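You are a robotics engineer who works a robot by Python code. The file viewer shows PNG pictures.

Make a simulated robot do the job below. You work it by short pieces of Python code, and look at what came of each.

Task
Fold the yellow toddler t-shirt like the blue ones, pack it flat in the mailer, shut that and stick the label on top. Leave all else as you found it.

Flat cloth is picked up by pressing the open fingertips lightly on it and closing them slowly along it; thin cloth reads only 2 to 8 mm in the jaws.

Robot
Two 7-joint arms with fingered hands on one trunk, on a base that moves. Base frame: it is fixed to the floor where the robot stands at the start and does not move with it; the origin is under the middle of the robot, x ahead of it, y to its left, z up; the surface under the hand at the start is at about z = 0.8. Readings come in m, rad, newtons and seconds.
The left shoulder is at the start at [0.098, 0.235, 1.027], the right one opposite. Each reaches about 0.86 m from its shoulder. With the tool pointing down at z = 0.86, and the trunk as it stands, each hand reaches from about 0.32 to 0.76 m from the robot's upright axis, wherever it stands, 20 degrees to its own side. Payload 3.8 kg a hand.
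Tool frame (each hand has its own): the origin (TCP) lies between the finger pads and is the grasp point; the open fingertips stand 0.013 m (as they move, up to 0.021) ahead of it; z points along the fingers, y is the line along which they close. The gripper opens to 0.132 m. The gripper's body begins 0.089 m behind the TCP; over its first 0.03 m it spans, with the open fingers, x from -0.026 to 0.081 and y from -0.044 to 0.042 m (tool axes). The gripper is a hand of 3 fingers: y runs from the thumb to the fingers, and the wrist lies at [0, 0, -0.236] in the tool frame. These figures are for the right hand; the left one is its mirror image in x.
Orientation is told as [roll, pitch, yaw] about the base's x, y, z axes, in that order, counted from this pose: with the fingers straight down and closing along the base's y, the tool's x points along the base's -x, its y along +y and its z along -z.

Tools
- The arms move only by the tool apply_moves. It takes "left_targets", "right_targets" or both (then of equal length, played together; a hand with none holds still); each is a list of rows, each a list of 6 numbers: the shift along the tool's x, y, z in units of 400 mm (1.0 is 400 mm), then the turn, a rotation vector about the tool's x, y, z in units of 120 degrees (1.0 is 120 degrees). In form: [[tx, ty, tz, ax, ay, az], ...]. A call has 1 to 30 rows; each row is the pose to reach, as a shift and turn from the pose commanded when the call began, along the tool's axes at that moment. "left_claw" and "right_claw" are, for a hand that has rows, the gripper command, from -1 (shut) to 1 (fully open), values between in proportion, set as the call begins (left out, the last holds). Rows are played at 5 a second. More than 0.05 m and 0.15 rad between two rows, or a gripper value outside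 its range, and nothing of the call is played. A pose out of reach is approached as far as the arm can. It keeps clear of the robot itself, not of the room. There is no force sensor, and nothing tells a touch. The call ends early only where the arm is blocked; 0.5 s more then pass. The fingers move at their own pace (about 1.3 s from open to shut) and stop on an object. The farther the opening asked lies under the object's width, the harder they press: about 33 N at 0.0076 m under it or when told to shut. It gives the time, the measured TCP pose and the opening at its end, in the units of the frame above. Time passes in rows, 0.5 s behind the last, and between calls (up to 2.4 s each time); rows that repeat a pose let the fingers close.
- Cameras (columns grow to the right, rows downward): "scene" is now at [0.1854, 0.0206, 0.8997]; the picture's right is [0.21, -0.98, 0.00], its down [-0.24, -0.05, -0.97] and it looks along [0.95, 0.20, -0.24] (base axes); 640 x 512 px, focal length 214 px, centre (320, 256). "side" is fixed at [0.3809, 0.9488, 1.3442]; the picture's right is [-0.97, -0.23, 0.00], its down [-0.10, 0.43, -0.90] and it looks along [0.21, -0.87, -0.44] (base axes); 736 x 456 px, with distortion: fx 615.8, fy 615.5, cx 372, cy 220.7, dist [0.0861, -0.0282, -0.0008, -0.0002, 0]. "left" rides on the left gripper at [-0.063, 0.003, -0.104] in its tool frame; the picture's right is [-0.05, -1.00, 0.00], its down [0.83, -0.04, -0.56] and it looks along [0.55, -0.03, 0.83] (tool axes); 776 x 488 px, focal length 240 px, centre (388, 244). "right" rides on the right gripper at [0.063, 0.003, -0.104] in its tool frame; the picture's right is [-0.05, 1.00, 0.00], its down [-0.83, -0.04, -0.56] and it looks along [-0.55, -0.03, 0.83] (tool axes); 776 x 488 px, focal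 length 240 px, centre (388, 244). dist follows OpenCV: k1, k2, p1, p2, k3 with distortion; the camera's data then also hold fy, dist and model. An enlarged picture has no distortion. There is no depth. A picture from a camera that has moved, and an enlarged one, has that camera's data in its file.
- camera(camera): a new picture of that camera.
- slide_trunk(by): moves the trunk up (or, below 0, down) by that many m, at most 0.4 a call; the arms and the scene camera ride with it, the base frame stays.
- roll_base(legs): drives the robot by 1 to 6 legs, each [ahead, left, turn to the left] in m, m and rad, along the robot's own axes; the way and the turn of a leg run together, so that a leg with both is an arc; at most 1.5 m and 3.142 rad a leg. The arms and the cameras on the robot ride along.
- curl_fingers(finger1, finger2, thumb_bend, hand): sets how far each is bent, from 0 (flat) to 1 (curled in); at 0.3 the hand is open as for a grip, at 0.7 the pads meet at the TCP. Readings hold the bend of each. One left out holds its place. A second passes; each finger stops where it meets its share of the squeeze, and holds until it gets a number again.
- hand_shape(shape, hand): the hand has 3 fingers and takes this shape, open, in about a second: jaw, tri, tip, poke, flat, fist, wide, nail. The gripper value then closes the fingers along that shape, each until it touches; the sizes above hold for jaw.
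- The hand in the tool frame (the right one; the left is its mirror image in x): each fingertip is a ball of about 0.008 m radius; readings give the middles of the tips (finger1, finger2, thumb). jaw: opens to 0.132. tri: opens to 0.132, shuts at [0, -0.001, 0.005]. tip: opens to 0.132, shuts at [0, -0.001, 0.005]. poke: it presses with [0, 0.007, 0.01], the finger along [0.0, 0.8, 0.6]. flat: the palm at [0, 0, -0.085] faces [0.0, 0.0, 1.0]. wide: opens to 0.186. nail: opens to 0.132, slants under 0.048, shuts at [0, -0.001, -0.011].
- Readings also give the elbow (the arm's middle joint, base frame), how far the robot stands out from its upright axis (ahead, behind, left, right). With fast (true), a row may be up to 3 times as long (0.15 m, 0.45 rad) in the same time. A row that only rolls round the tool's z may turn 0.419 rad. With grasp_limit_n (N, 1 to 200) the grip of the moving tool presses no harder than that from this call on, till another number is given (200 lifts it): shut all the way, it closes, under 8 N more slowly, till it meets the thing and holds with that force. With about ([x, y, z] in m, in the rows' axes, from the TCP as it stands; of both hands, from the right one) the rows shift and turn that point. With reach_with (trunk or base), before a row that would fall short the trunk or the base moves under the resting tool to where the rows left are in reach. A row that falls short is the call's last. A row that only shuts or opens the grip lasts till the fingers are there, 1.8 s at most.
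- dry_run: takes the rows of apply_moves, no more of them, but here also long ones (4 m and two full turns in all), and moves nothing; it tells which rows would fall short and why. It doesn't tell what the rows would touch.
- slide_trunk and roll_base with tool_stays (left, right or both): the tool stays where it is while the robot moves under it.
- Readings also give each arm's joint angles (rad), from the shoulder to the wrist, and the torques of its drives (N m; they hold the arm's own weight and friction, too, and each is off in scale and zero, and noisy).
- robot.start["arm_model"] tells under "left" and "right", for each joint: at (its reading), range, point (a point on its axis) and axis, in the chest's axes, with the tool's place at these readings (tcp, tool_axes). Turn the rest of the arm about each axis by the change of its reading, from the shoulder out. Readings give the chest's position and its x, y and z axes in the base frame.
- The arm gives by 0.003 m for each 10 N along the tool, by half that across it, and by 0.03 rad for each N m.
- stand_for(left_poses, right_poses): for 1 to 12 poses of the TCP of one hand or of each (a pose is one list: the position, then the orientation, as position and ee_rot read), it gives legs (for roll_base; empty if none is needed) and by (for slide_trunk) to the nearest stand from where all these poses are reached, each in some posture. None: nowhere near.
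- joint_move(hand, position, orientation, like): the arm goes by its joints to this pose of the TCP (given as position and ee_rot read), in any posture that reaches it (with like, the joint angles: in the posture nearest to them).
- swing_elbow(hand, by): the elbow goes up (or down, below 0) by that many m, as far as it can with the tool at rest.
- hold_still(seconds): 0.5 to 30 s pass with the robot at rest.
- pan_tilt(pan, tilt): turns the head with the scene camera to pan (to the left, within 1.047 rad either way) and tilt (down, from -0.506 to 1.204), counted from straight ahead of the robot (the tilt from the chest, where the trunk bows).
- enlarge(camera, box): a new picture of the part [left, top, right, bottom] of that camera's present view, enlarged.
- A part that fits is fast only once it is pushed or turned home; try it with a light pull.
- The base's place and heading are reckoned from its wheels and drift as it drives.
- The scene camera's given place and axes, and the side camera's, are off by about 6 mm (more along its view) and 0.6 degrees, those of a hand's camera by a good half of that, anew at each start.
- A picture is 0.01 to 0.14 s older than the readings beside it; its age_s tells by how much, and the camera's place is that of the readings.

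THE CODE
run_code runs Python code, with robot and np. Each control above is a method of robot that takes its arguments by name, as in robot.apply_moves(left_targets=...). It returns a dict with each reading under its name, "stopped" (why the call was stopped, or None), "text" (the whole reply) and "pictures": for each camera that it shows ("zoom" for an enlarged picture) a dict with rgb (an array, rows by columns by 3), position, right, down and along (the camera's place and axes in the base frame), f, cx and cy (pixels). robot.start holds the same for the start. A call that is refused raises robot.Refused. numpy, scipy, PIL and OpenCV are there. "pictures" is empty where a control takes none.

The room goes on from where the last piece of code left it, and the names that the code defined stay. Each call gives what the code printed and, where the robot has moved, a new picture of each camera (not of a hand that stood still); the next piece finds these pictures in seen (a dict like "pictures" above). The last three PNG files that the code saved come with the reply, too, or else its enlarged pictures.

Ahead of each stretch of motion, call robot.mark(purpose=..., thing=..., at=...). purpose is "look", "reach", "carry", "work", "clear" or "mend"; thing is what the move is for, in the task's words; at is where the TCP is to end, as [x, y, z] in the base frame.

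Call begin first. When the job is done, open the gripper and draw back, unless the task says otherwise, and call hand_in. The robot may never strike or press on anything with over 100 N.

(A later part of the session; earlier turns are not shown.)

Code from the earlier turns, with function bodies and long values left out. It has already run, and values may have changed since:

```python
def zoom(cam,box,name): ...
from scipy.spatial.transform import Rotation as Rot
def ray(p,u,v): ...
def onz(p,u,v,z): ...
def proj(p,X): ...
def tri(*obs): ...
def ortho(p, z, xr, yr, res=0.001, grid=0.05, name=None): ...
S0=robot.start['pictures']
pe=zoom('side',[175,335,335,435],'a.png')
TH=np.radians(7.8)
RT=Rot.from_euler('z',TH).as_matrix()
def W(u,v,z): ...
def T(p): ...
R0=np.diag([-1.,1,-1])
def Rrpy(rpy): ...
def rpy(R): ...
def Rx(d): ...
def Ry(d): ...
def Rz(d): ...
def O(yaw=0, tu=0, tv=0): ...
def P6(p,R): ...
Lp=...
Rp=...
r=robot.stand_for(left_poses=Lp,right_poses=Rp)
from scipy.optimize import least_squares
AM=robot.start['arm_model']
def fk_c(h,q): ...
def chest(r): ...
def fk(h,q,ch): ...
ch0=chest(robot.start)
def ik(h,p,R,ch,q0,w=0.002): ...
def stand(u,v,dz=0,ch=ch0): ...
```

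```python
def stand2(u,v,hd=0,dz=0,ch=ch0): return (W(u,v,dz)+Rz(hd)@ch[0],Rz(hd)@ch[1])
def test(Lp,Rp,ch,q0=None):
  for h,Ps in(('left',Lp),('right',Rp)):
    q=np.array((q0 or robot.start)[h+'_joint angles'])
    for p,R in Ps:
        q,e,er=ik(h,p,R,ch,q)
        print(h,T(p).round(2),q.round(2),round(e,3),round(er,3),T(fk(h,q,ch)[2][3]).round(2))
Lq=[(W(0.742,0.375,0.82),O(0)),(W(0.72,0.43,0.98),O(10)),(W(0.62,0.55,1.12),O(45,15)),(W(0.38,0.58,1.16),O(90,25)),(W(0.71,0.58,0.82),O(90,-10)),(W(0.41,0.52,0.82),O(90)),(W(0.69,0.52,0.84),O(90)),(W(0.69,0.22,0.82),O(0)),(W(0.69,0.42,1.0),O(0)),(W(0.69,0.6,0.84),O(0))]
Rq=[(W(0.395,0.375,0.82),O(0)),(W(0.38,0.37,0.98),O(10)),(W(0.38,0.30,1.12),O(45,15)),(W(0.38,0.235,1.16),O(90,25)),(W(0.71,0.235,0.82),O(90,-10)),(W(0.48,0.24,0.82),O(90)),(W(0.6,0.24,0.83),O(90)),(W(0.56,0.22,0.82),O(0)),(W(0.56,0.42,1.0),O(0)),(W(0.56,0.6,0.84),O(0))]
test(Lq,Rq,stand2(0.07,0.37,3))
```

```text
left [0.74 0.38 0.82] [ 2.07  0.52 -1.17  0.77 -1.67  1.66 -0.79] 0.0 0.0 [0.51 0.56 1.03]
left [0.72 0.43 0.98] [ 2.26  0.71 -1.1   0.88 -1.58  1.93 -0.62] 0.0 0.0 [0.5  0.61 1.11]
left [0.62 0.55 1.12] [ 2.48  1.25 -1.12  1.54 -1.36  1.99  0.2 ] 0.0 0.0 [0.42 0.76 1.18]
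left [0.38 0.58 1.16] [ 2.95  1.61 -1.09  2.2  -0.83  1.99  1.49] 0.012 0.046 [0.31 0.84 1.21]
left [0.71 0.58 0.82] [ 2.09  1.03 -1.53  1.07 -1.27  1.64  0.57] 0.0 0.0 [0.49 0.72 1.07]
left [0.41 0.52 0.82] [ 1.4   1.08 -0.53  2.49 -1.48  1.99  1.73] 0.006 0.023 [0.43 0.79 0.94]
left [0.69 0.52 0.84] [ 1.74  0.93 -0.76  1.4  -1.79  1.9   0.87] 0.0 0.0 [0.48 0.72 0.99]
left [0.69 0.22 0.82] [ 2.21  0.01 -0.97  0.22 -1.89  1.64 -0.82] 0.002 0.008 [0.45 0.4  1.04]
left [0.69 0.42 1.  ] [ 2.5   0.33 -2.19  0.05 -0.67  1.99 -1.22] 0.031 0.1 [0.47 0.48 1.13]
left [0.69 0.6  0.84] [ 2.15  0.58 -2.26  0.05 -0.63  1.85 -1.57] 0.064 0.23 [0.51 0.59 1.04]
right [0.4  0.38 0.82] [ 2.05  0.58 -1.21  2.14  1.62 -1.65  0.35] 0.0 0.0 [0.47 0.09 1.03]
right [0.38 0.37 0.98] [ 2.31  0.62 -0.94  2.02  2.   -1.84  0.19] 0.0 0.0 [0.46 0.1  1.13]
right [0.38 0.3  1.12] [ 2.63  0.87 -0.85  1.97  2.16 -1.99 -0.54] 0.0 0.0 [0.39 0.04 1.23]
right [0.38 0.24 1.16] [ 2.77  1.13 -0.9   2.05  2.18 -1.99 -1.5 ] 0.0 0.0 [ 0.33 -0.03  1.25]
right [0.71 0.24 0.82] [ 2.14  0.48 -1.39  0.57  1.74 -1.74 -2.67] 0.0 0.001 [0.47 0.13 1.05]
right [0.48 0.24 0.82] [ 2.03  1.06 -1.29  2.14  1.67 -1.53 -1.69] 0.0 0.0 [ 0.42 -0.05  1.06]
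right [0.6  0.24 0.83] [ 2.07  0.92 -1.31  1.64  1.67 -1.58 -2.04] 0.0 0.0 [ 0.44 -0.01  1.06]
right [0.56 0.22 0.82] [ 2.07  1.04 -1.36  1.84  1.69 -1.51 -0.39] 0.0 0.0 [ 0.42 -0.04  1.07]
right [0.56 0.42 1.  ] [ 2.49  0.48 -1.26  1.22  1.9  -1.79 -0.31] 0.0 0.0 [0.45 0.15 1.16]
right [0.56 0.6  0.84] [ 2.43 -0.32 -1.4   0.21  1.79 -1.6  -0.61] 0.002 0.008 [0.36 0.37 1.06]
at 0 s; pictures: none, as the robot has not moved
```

```python
from scipy.interpolate import PchipInterpolator, CubicSpline
from scipy.spatial.transform import Slerp
CMD={}; last={}
def sync(r,hands=('left','right')):
    for h in hands: CMD[h]=(np.array(r[h+'_position'],float),Rrpy(r[h+'_ee_rot']))
def show(r,hands=('left','right')):
    global last
    last=r
    print('t',r['time_s'],'stopped',r['stopped'],'base',r['robot x, y, heading'],'chest',r['chest position'])
    for h in hands:
        p=np.array(r[h+'_position']);R=Rrpy(r[h+'_ee_rot'])
        tips=np.array([T(p+R@np.array(t)) for t in r[h+'_fingertips']])
        print(h,'uvz',T(p).round(4),'err',T(p-CMD[h][0]).round(4),'rerr',T(Rot.from_matrix(R@CMD[h][1].T).as_rotvec()).round(3),'w',r[h+'_width'],'bend',r[h+'_bend'])
        print('   tips tool',r[h+'_fingertips'],'\n   tips uvz',tips.round(4).tolist(),'\n   q',r[h+'_joint angles'],'tau',r[h+'_joint torques'],'elbow',T(r[h+'_elbow']).round(2))
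def path(keys,step=0.04,rstep=0.13,ease=True,nmin=1,start=None):
    hs=list(keys); K={h:[(start or CMD)[h]]+list(keys[h]) for h in hs}; m=len(K[hs[0]])
    d=[max(max(np.linalg.norm(K[h][i+1][0]-K[h][i][0])/step,Rot.from_matrix(K[h][i+1][1]@K[h][i][1].T).magnitude()/rstep) for h in hs) for i in range(m-1)]
    s=np.r_[0,np.cumsum(np.maximum(d,1e-3))]
    F={h:(PchipInterpolator(s,np.array([T(k[0]) for k in K[h]])),Slerp(s,Rot.from_matrix([k[1] for k in K[h]]))) for h in hs}
    ss=np.linspace(0,s[-1],400); ss[-1]=s[-1]
    dl=np.max([np.maximum(np.linalg.norm(np.diff(F[h][0](ss),axis=0),axis=1)/step,(F[h][1](ss[1:])*F[h][1](ss[:-1]).inv()).magnitude()/rstep) for h in hs],axis=0)
    cl=np.r_[0,np.cumsum(dl+1e-9)]
    n=max(nmin,int(np.ceil(cl[-1]+(0.9 if ease and cl[-1]>2 else 0))))
    w=np.ones(n)
    if ease and n>2: w[0]=0.65;w[-1]=0.45
    si=np.clip(np.interp(np.cumsum(w)/w.sum()*cl[-1],cl,ss),0,s[-1])
    return {h:[(RT@F[h][0](x),F[h][1](x).as_matrix()) for x in si] for h in hs}
def rows(h,ps):
    p0,Q0=CMD[h]
    return [[float(x) for x in np.r_[Q0.T@(p-p0)/0.4,Rot.from_matrix(Q0.T@Q).as_rotvec()/np.radians(120)]] for p,Q in ps]
def play(P,lc=None,rc=None,dry=False,quiet=False,**kw):
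    a={h+'_targets':rows(h,P[h]) for h in P}
    if dry:
        r=robot.dry_run(**a); print(len(list(P.values())[0]),'rows:',r['text']); return r
    if lc is not None:a['left_claw']=lc
    if rc is not None:a['right_claw']=rc
    r=robot.apply_moves(**a,**kw)
    for h in P: CMD[h]=P[h][-1]
    global last; last=r
    if not quiet or r['stopped']: show(r,tuple(P))
    if r['stopped']: print(r['text']); sync(r,tuple(P))
    return r
def go(L=None,R=None,lc=None,rc=None,dry=False,step=0.04,rstep=0.13,nmin=1,ease=True,**kw):
    keys={}
    if L:keys['left']=L
    if R:keys['right']=R
    return play(path(keys,step,rstep,ease,nmin),lc,rc,dry,**kw)
def mark(purpose,thing,at): robot.mark(purpose=purpose,thing=thing,at=[round(float(x),3) for x in at])
def claw(w): return float(np.clip(2*w/0.132-1,-1,1))
def orthoT(p,z,ur,vr,res=0.001,grid=0.05,name=None):
    q=dict(p)
    for k in('position','right','down','along'): q[k]=T(p[k])
    return ortho(q,z,ur,vr,res,grid,name)
mark('reach','yellow t-shirt',W(0.742,0.375,0.82))
b=W(0.075,0.37,0)
r=robot.roll_base(legs=[[float(b[0]-0.002),float(b[1]),0.06]])
sync(r); show(r); print(r['text'])
```

```text
t 4.2 stopped None base [0.0071, 0.3844, 0.086] chest [0.0555, 0.3878, 1.0253]
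left uvz [0.5163 0.6632 1.    ] err [0. 0. 0.] rerr [0. 0. 0.] w 0.1319 bend [0.3, 0.3, 0.3]
   tips tool [[-0.0122, 0.0743, 0.0047], [0.012, 0.0745, 0.0047], [-0.0001, -0.0752, 0.0035]] 
   tips uvz [[0.5323, 0.7367, 0.9951], [0.5082, 0.7382, 0.9952], [0.5125, 0.5881, 0.9967]] 
   q [1.92, 1.557, -0.749, 1.894, -1.197, 2.011, -0.642] tau [10.72, 2.68, 5.35, -1.41, 0.01, 0.01, 0.01] elbow [0.35 0.87 1.1 ]
right uvz [0.4276 0.3434 1.0781] err [0. 0. 0.] rerr [0. 0. 0.] w 0.1319 bend [0.3, 0.3, 0.3]
   tips tool [[0.0115, 0.0734, 0.005], [-0.0123, 0.074, 0.0041], [-0.0001, -0.0748, 0.0044]] 
   tips uvz [[0.42, 0.4173, 1.0731], [0.4438, 0.4166, 1.074], [0.4237, 0.2687, 1.0737]] 
   q [2.445, 0.768, -0.906, 1.737, 2.1, -2.011, 0.154] tau [11.91, 4.34, 4.61, -0.72, -0.24, 0.14, -0.06] elbow [0.43 0.08 1.18]
time_s: 4.2
left_position: [0.4215, 0.7271, 1.0]
left_ee_rot: [-0.002, 0.001, 0.084]
left_width: 0.1319
left_shape: jaw
left_bend: [0.3, 0.3, 0.3]
left_fingertips: [[-0.0122, 0.0743, 0.0047], [0.012, 0.0745, 0.0047], [-0.0001, -0.0752, 0.0035]]
left_joint angles: [1.92, 1.557, -0.749, 1.894, -1.197, 2.011, -0.642]
left_joint torques: [10.72, 2.68, 5.35, -1.41, 0.01, 0.01, 0.01]
left_elbow: [0.2259, 0.9083, 1.0974]
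right_position: [0.377, 0.3982, 1.0781]
right_ee_rot: [0.0, 0.0, 0.083]
right_width: 0.1319
right_shape: jaw
right_bend: [0.3, 0.3, 0.3]
right_fingertips: [[0.0115, 0.0734, 0.005], [-0.0123, 0.074, 0.0041], [-0.0001, -0.0748, 0.0044]]
right_joint angles: [2.445, 0.768, -0.906, 1.737, 2.1, -2.011, 0.154]
right_joint torques: [11.91, 4.34, 4.61, -0.72, -0.24, 0.14, -0.06]
right_elbow: [0.4149, 0.1374, 1.1761]
trunk travel left (down, up): [-0.325, 0.157]
robot x, y, heading: [0.0071, 0.3844, 0.086]
stands out: [0.531, 0.283, 0.575, 0.346]
chest position: [0.0555, 0.3878, 1.0253]
chest axes: [[0.8547, 0.0716, -0.5141], [-0.0836, 0.9965, -0.0002], [0.5123, 0.0431, 0.8577]]
head pan, tilt: [0.209, 0.244]
at 4 s; pictures: scene, right, left, side
```

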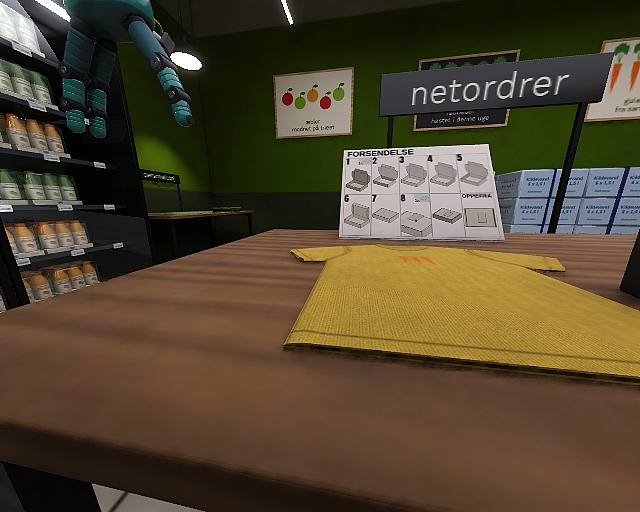

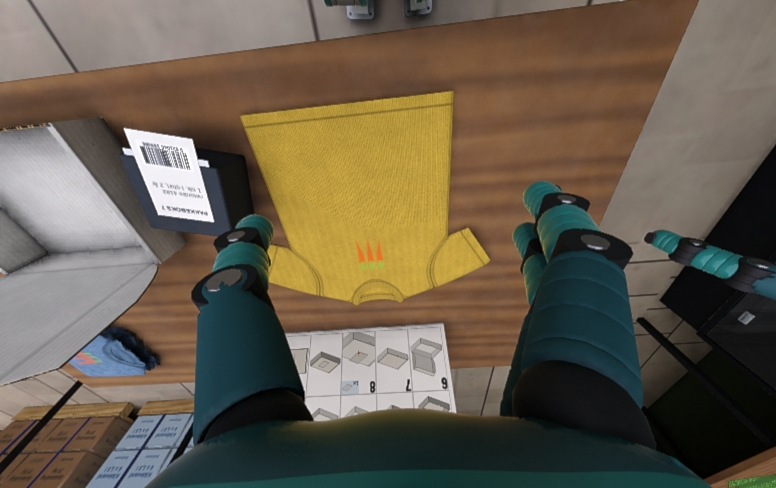

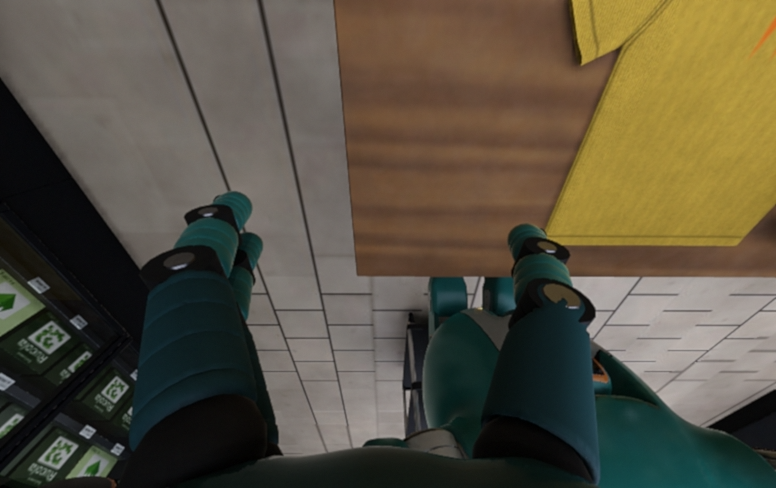

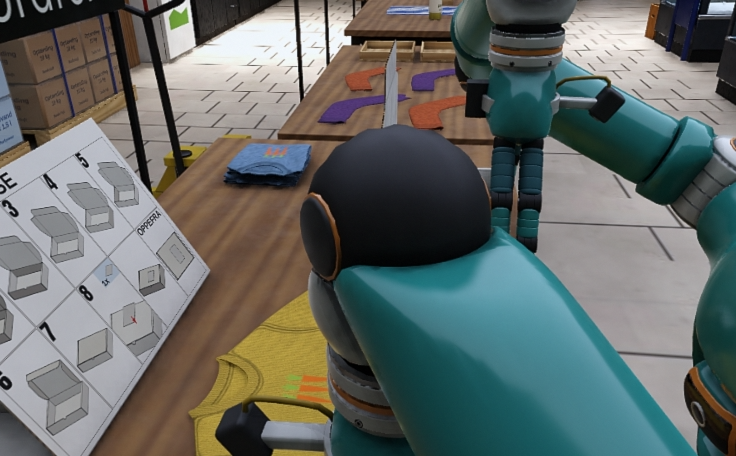

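```python
S1=seen
pz=zoom('right',[220,70,520,330],'c.png')
orthoT(pz,0.804,(0.30,0.90),(0.0,0.60),0.0007,name='a.png')
orthoT(S1['left'],0.804,(0.28,0.70),(0.1,0.80),0.0008,name='b.png')
print('hemL',[T(tri((S1['right'],454,91),(S1['left'],547,245),(S1['scene'],283,347))[0])],'cuff',T(tri((S1['right'],468,228),(S1['left'],581,65))[0]),'hemR',T(tri((S1['right'],241,115),(S1['left'],738,246))[0]))
print('corner',T(tri((S1['right'],699,-3),(S1['left'],357,276))[0]))
```

```text
hemL [array([0.37862152, 0.43413182, 0.8026    ])] cuff [0.59570365 0.47151628 0.8047    ] hemR [0.37947749 0.14564654 0.8091    ]
corner [0.31937255 0.71264972 0.8022    ]
at 4 s; pictures: c.png, a.png, b.png
```

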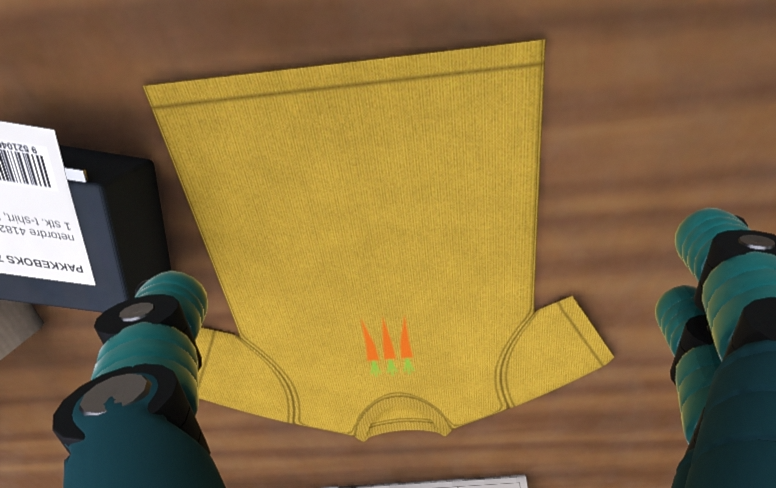

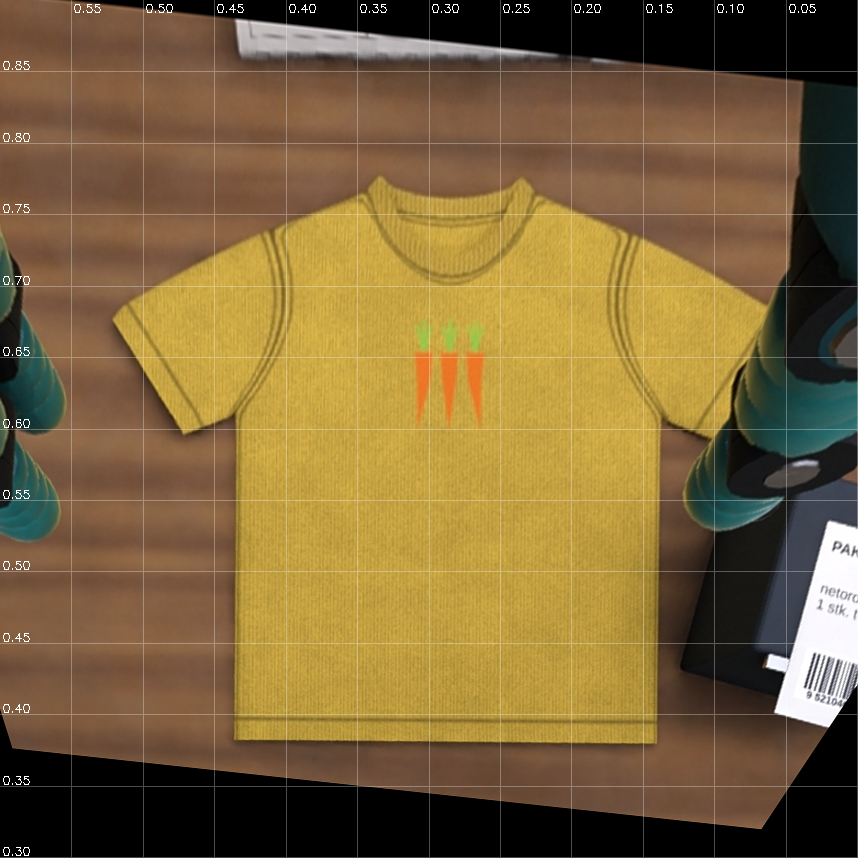

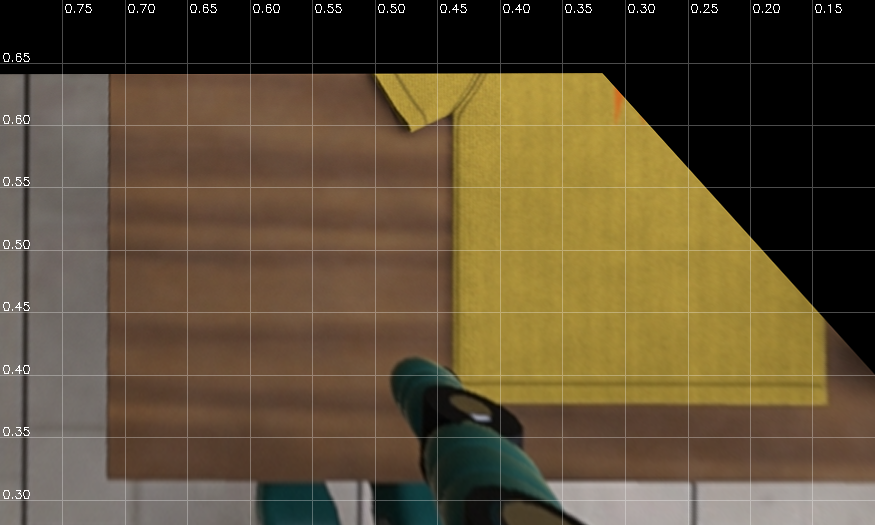

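```python
VF=0.287+0.086
Lk=[(W(0.728,VF,0.85),O(0))]; Rk=[(W(0.401,VF,0.85),O(0))]
d=go(Lk,Rk,dry=True)
mark('reach','yellow t-shirt',W(0.728,VF,0.82))
if 'short' not in d['text'] or 'no row' in d['text'].lower() or 'none' in d['text'].lower():
    r=go(Lk,Rk,lc=claw(0.05),rc=claw(0.05))
```

```text
11 rows: every row is in reach
left fingertips at the last pose, as now bent (base frame): [[0.673, 0.545, 0.845], [0.65, 0.541, 0.845], [0.682, 0.396, 0.846]]
right fingertips at the last pose, as now bent (base frame): [[0.325, 0.496, 0.846], [0.349, 0.499, 0.846], [0.357, 0.35, 0.847]]
t 6.9 stopped None base [0.007, 0.3845, 0.086] chest [0.0555, 0.3877, 1.0252]
left uvz [0.7293 0.3745 0.848 ] err [ 0.0013  0.0015 -0.002 ] rerr [-0.001 -0.001 -0.   ] w 0.0493 bend [0.55, 0.55, 0.55]
   tips tool [[-0.0118, 0.033, 0.0068], [0.0123, 0.0327, 0.006], [0.0, -0.0336, 0.0036]] 
   tips uvz [[0.7411, 0.4075, 0.8412], [0.717, 0.4072, 0.842], [0.7293, 0.3409, 0.8444]] 
   q [2.185, 0.421, -1.293, 0.592, -1.548, 1.653, -0.867] tau [20.12, 4.3, 3.12, 0.35, -0.11, -0.1, 0.06] elbow [0.48 0.54 1.06]
right uvz [0.4022 0.374  0.8511] err [0.0012 0.001  0.0011] rerr [-0.001  0.002  0.003] w 0.0497 bend [0.55, 0.55, 0.55]
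   tips tool [[0.0118, 0.0331, 0.0046], [-0.0114, 0.0327, 0.0054], [0.0003, -0.0341, 0.0034]] 
   tips uvz [[0.3903, 0.407, 0.8465], [0.4135, 0.4067, 0.8456], [0.402, 0.3399, 0.8477]] 
   q [2.229, 0.721, -1.312, 2.131, 1.765, -1.522, 0.274] tau [12.62, 4.47, 5.55, 0.71, -0.17, 0.19, -0.04] elbow [0.46 0.08 1.1 ]
at 7 s; pictures: scene, right, left, side
```

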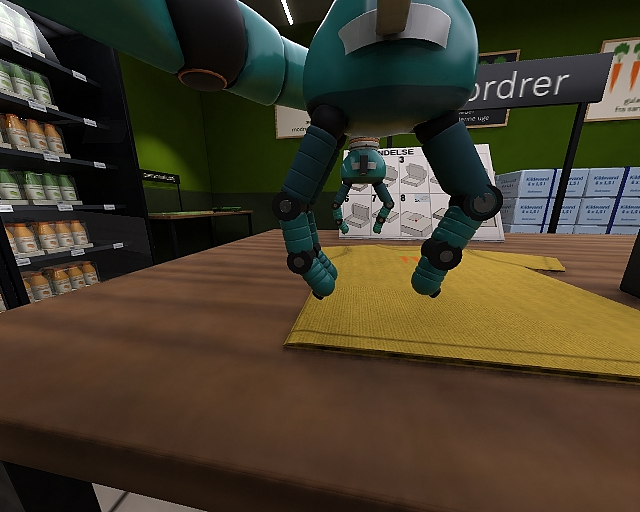

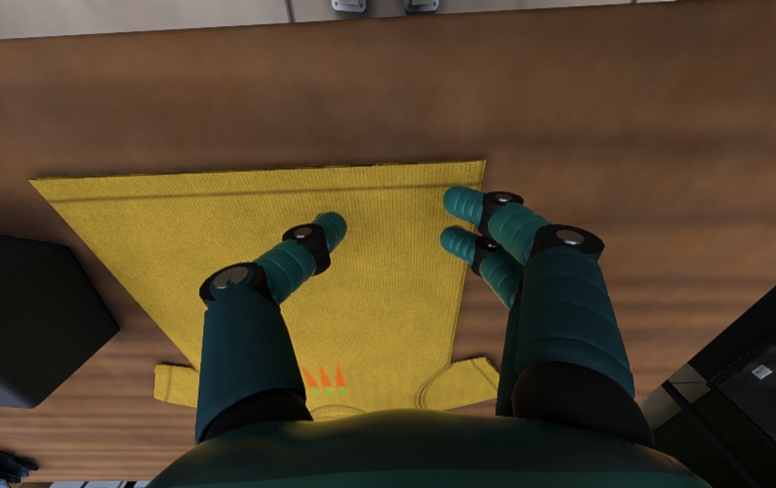

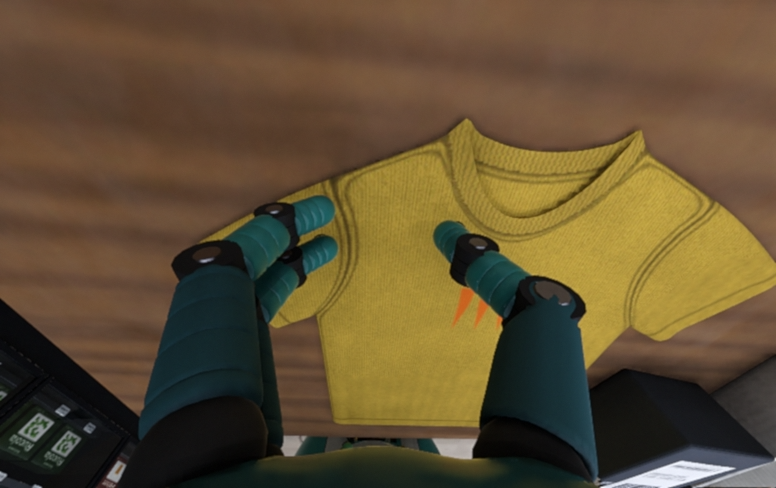

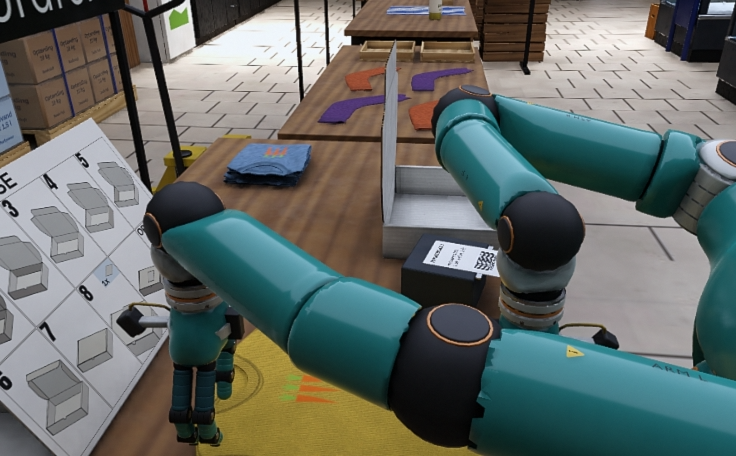

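```python
S2=seen
def tt(*o):
    X,e=tri(*o); return T(X).round(4),e
print('hemL',tt((S2['right'],486,160),(S1['right'],454,91),(S1['left'],547,245),(S2['left'],334,424)))
print('hemR',tt((S2['right'],29,180),(S1['right'],241,115)))
print('neckL',tt((S2['left'],467,119),(pz,450,436)),'neckR',tt((S2['left'],641,130),(pz,362,441)))
print('pitL',tt((S2['left'],317,316),(pz,533,311),(S1['left'],620,47)))
orthoT(S2['left'],0.804,(0.60,0.82),(0.2,0.50),0.0004,grid=0.02,name='a.png')
p=zoom('scene',[260,230,470,390],'b.png')
```

```text
hemL (array([0.381 , 0.433 , 0.8096]), [0.0031, 0.0028, 0.003, 0.0007])
hemR (array([0.379 , 0.141 , 0.7999]), [0.0003, 0.0003])
neckL (array([0.7774, 0.337 , 0.8054]), [0.0034, 0.0034]) neckR (array([0.7774, 0.232 , 0.8019]), [0.0007, 0.0007])
pitL (array([0.6092, 0.4355, 0.8022]), [0.0022, 0.0014, 0.0027])
at 7 s; pictures: a.png, b.png
```

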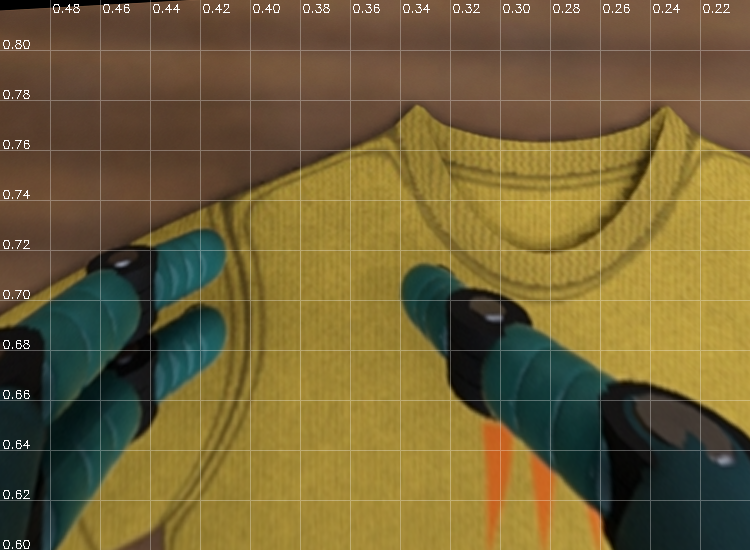

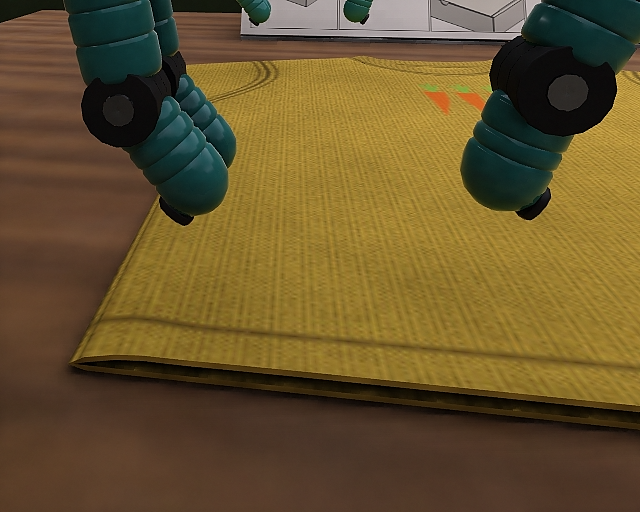

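```python
r=go([(W(0.727,VF-0.001,0.8155),O(0))],[(W(0.400,VF-0.001,0.8135),O(0))],step=0.012)
p=zoom('scene',[260,260,470,420],'b.png')
```

```text
t 8.2 stopped None base [0.007, 0.3845, 0.086] chest [0.0552, 0.3876, 1.0252]
left uvz [0.7277 0.3728 0.816 ] err [0.0007 0.0008 0.0005] rerr [-0.002 -0.004  0.001] w 0.0494 bend [0.55, 0.55, 0.55]
   tips tool [[-0.0118, 0.033, 0.0068], [0.0111, 0.0332, 0.0045], [0.0, -0.0336, 0.0036]] 
   tips uvz [[0.7395, 0.4058, 0.8092], [0.7166, 0.406, 0.8114], [0.7278, 0.3392, 0.8125]] 
   q [2.131, 0.428, -1.304, 0.641, -1.562, 1.6, -0.84] tau [19.05, 3.06, 3.23, 0.1, 0.11, 0.02, 0.0] elbow [0.48 0.55 1.04]
right uvz [0.4007 0.3737 0.8146] err [0.0007 0.0017 0.0011] rerr [ 0.002 -0.001  0.004] w 0.0503 bend [0.55, 0.55, 0.55]
   tips tool [[0.0118, 0.0331, 0.0046], [-0.012, 0.0323, 0.005], [0.0003, -0.0341, 0.0034]] 
   tips uvz [[0.3888, 0.4067, 0.8101], [0.4126, 0.406, 0.8097], [0.4006, 0.3396, 0.8111]] 
   q [2.166, 0.707, -1.361, 2.152, 1.67, -1.485, 0.291] tau [10.58, 4.14, 4.18, 1.32, -0.19, 0.15, -0.07] elbow [0.46 0.08 1.07]
at 8 s; pictures: scene, right, left, side, b.png
```

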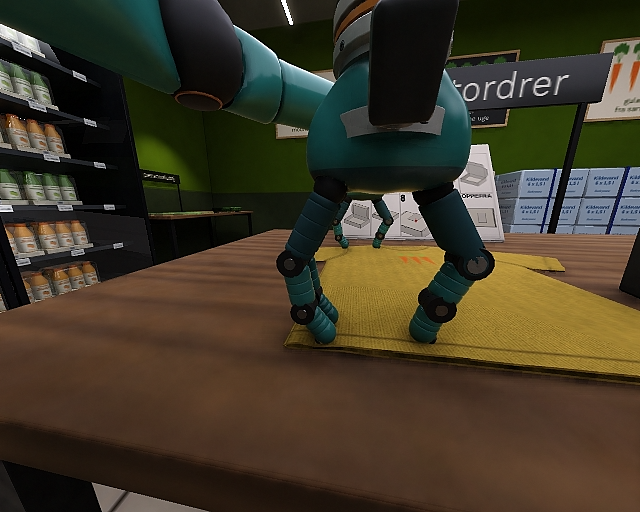

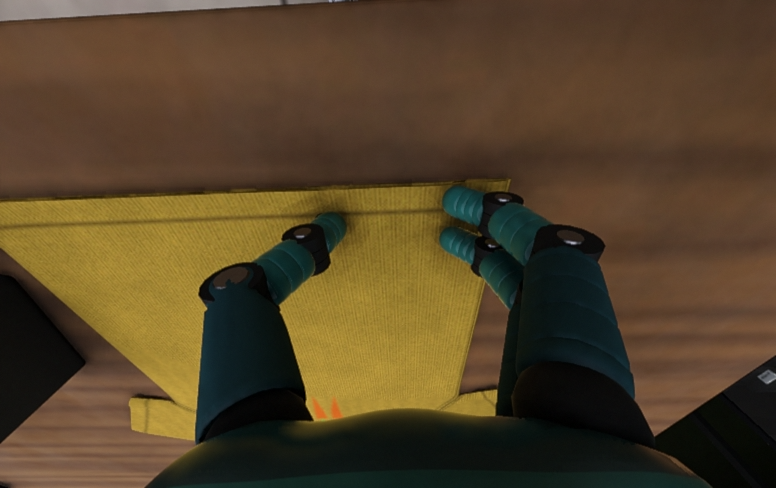

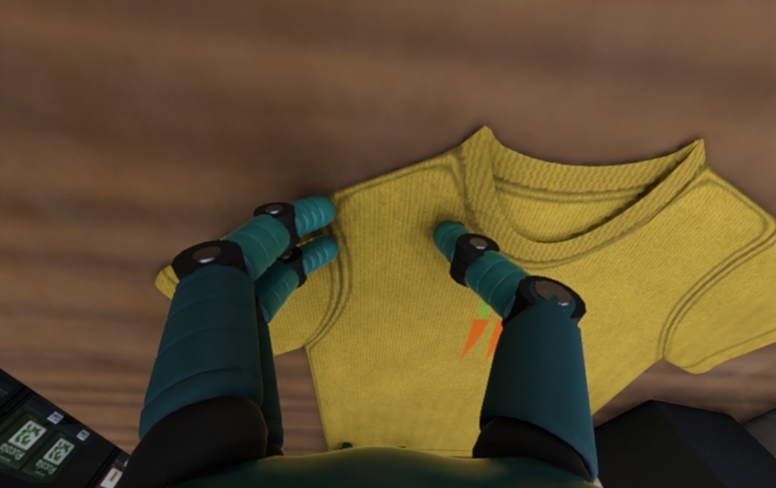

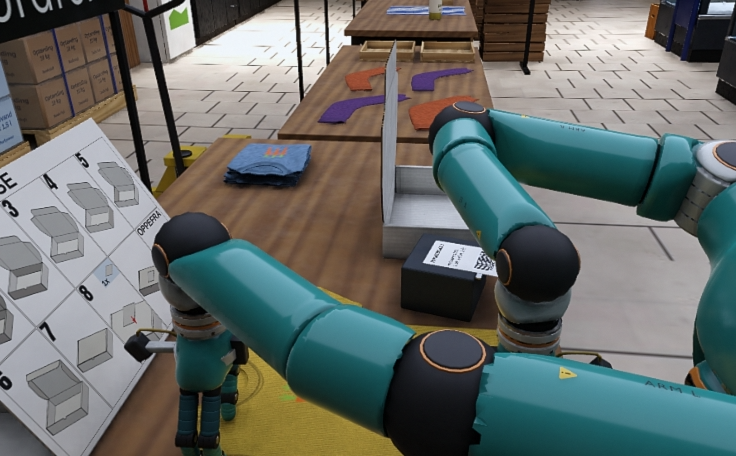

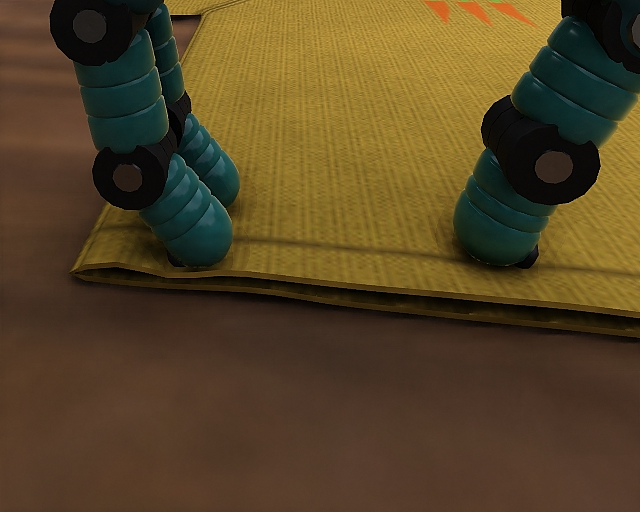

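```python
mark('work','yellow t-shirt',W(0.727,VF,0.814))
PL=(W(0.727,VF-0.001,0.8135),O(0)); PR=(W(0.400,VF-0.001,0.8125),O(0))
r=play({'left':[PL]*7,'right':[PR]*7},lc=-1,rc=-1,grasp_limit_n=7)
p=zoom('scene',[260,260,470,420],'b.png')
```

```text
t 10.1 stopped None base [0.007, 0.3845, 0.086] chest [0.0553, 0.3878, 1.0247]
left uvz [0.7287 0.3716 0.8156] err [ 0.0017 -0.0004  0.0021] rerr [-0.004 -0.002  0.004] w 0.0021 bend [0.7, 0.67, 0.69]
   tips tool [[-0.0122, 0.0066, 0.0063], [0.0118, 0.0122, 0.0047], [0.0001, -0.0113, 0.0036]] 
   tips uvz [[0.7409, 0.3783, 0.8093], [0.7168, 0.3838, 0.8108], [0.7286, 0.3603, 0.812]] 
   q [2.129, 0.429, -1.304, 0.644, -1.562, 1.599, -0.838] tau [16.93, 3.29, 2.34, -0.12, -0.17, 0.06, 0.04] elbow [0.48 0.55 1.04]
right uvz [0.4004 0.3738 0.8147] err [0.0004 0.0018 0.0022] rerr [ 0.    -0.003  0.004] w 0.0086 bend [0.67, 0.68, 0.68]
   tips tool [[0.0125, 0.0139, 0.0048], [-0.0122, 0.0108, 0.0045], [0.0001, -0.0122, 0.0046]] 
   tips uvz [[0.3879, 0.3877, 0.8099], [0.4126, 0.3847, 0.8102], [0.4004, 0.3616, 0.8101]] 
   q [2.168, 0.705, -1.361, 2.15, 1.672, -1.487, 0.293] tau [10.9, 3.43, 3.86, 1.08, -0.16, 0.26, -0.06] elbow [0.46 0.08 1.08]
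at 10 s; pictures: scene, right, left, side, b.png
```

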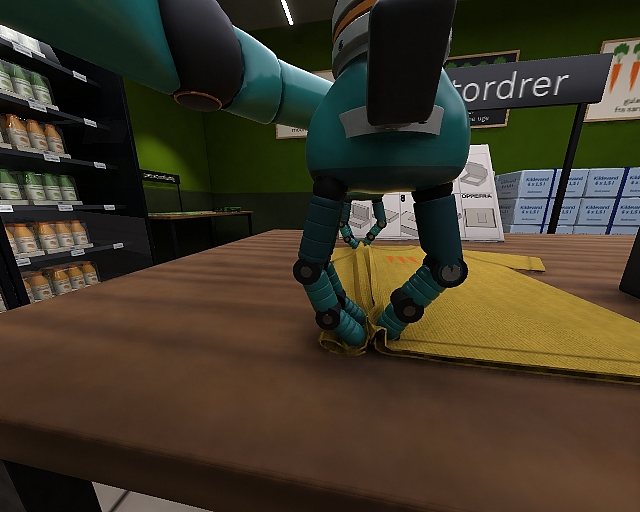

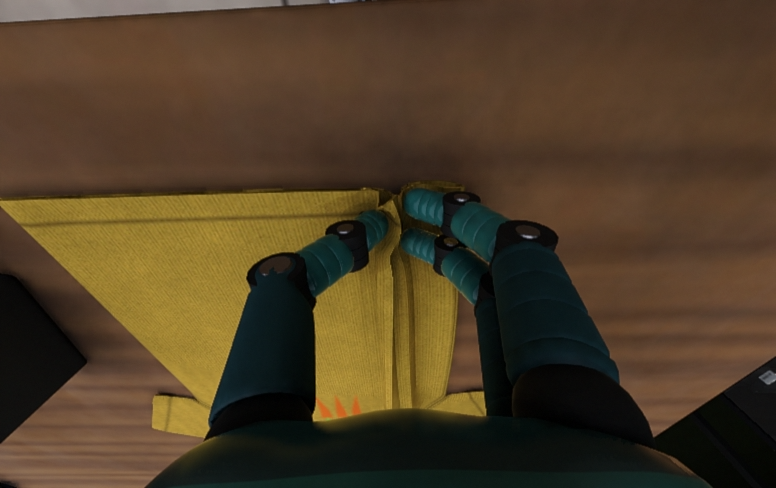

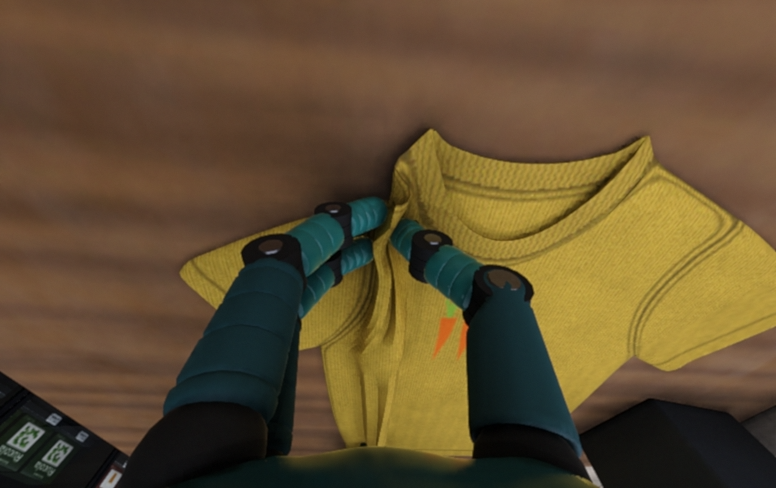

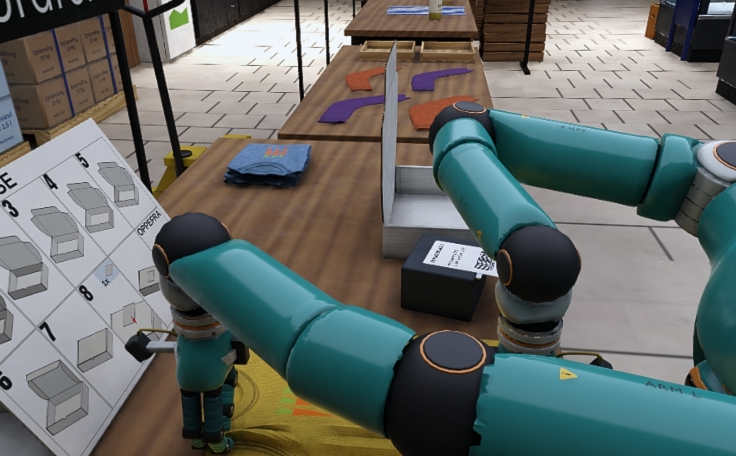

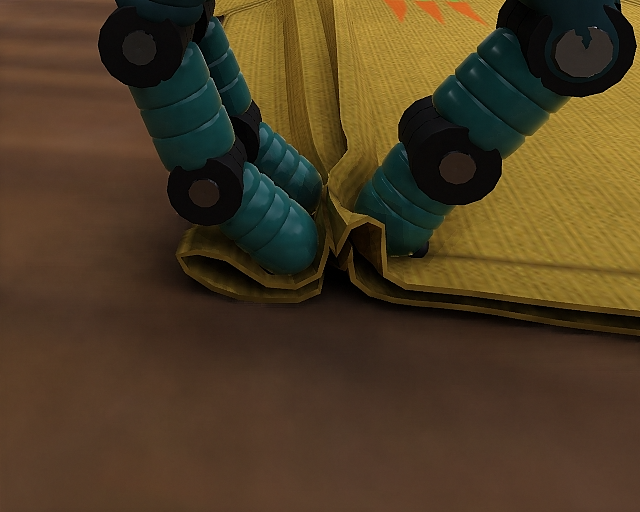

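```python
def pair(cu,cv,z,phi,tilt,D=0.329):
    e=np.array([np.cos(np.radians(phi)),np.sin(np.radians(phi)),0]); c=np.array([cu,cv,z])
    R=RT@Rz(phi)@Rx(-tilt)@R0
    return (RT@(c+e*D/2),R),(RT@(c-e*D/2),R)
def pk(ks): 
    P=[pair(*k) for k in ks]; return [p[0] for p in P],[p[1] for p in P]
K1=[(0.5635,0.372,0.93,0,0)]
K2=[(0.53,0.385,1.03,15,10),(0.50,0.39,1.085,32,18),(0.46,0.395,1.125,52,26),(0.415,0.40,1.15,72,32),(0.37,0.40,1.165,90,36)]
d=go(*pk(K1+K2),dry=True)
mark('work','yellow t-shirt',pair(*K2[-1])[0][0])
r=go(*pk(K1),step=0.025,lc=-1,rc=-1,grasp_limit_n=22)
p=zoom('scene',[230,130,560,400],'b.png')
```

```text
18 rows: every row is in reach
left fingertips at the last pose, as now bent (base frame): [[0.289, 0.622, 1.158], [0.29, 0.598, 1.156], [0.303, 0.612, 1.169]]
right fingertips at the last pose, as now bent (base frame): [[0.334, 0.271, 1.157], [0.332, 0.295, 1.157], [0.346, 0.285, 1.168]]
t 13.0 stopped None base [0.007, 0.3846, 0.086] chest [0.0565, 0.388, 1.0265]
left uvz [0.7293 0.3721 0.9289] err [ 0.0013  0.0001 -0.0011] rerr [ 0.003 -0.003  0.003] w 0.0 bend [0.71, 0.71, 0.69]
   tips tool [[-0.0117, 0.0027, 0.0067], [0.0121, 0.0064, 0.0045], [0.0004, -0.0122, 0.0055]] 
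   tips uvz [[0.7411, 0.3748, 0.9222], [0.7172, 0.3784, 0.9244], [0.729, 0.3599, 0.9234]] 
   q [2.36, 0.253, -1.297, 0.166, -1.541, 1.777, -1.084] tau [20.02, 4.55, 0.81, -0.03, -0.1, -0.21, 0.02] elbow [0.46 0.48 1.1 ]
right uvz [0.3989 0.3725 0.9308] err [-0.0001  0.0005  0.0008] rerr [ 0.    -0.001  0.002] w 0.0 bend [0.71, 0.71, 0.7]
   tips tool [[0.0124, 0.0053, 0.005], [-0.0119, 0.0054, 0.0062], [-0.0002, -0.0104, 0.0056]] 
   tips uvz [[0.3865, 0.3778, 0.9258], [0.4108, 0.3779, 0.9246], [0.3992, 0.3621, 0.9252]] 
   q [2.335, 0.752, -1.175, 2.063, 1.944, -1.642, 0.241] tau [12.03, 3.35, 4.85, -0.67, -0.04, 0.2, -0.07] elbow [0.44 0.08 1.14]
at 13 s; pictures: scene, right, left, side, b.png
```

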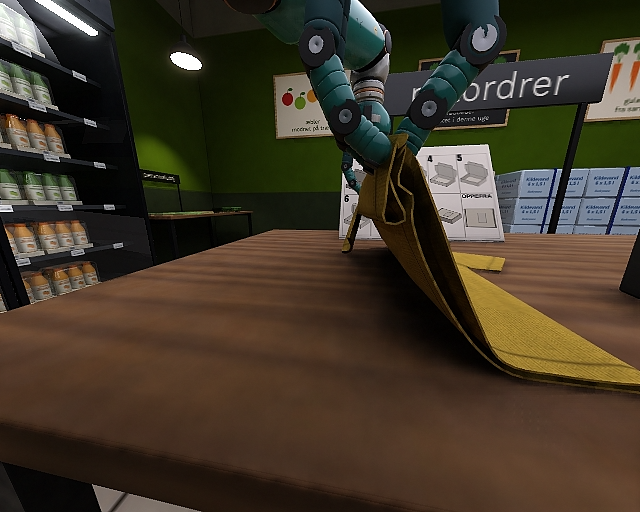

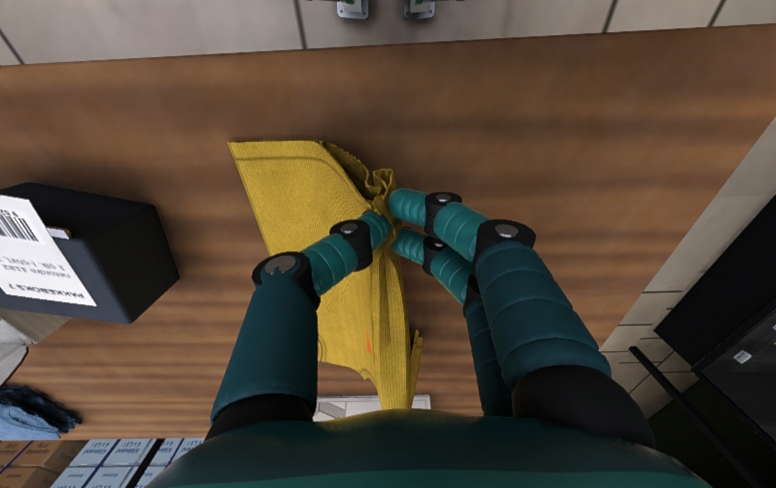

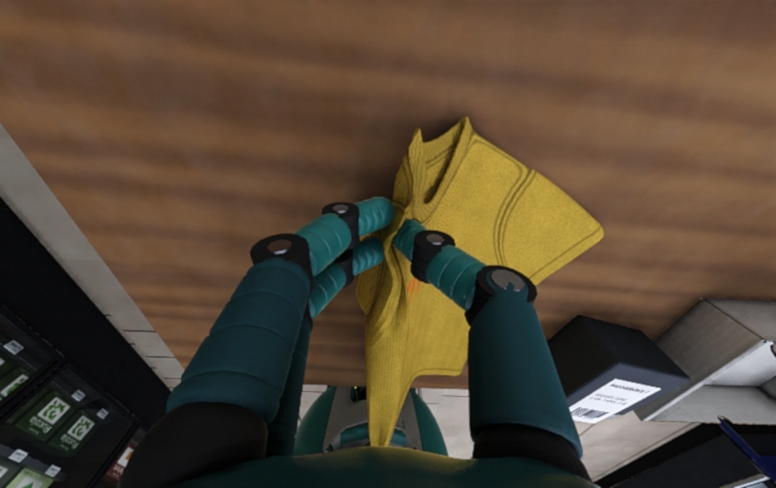

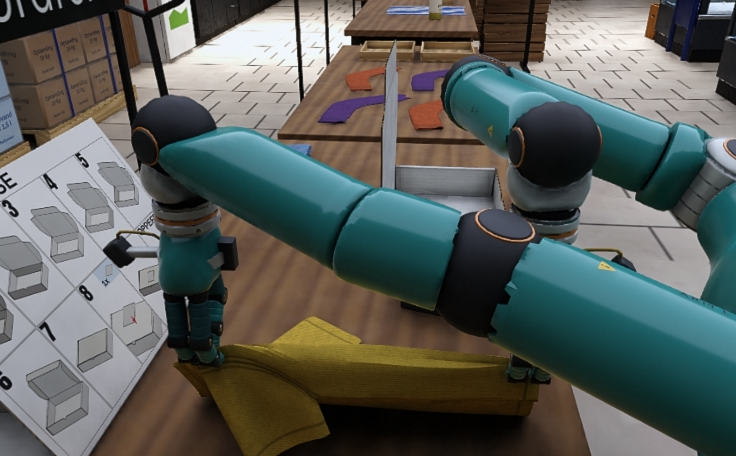

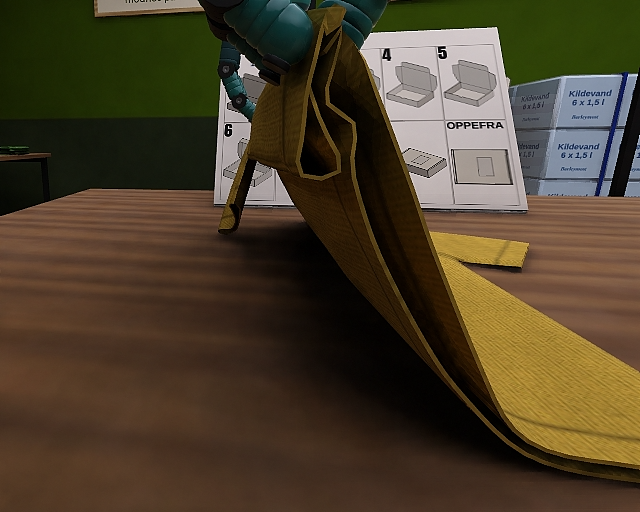

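```python
r=go(*pk(K2),step=0.032,rstep=0.11)
```

```text
t 17.6 stopped None base [0.007, 0.3845, 0.086] chest [0.0572, 0.3875, 1.0248]
left uvz [0.3701 0.5654 1.1672] err [0.0001 0.0009 0.0022] rerr [-0.002 -0.003  0.001] w 0.0 bend [0.72, 0.71, 0.69]
   tips tool [[-0.0122, 0.0022, 0.0057], [0.0116, 0.0047, 0.0051], [-0.0007, -0.0107, 0.0047]] 
   tips uvz [[0.3716, 0.5776, 1.1613], [0.3693, 0.5538, 1.1603], [0.3815, 0.5661, 1.1697]] 
   q [2.927, 1.471, -0.963, 2.25, -0.939, 2.009, 1.6] tau [4.93, -3.95, 1.43, -5.11, -0.37, 0.28, -0.01] elbow [0.3  0.83 1.23]
right uvz [0.3705 0.2356 1.1653] err [0.0005 0.0001 0.0003] rerr [ 0.003 -0.005 -0.002] w 0.0 bend [0.71, 0.71, 0.7]
   tips tool [[0.0124, 0.0053, 0.005], [-0.0115, 0.0041, 0.0049], [-0.0002, -0.0104, 0.0056]] 
   tips uvz [[0.3692, 0.2232, 1.1581], [0.3701, 0.2471, 1.159], [0.3822, 0.2358, 1.1669]] 
   q [2.852, 1.223, -0.92, 2.185, 2.105, -1.96, -1.471] tau [5.68, -0.4, 1.54, -3.43, -0.78, -0.22, -0.08] elbow [ 0.31 -0.03  1.25]
at 18 s; pictures: scene, right, left, side
```

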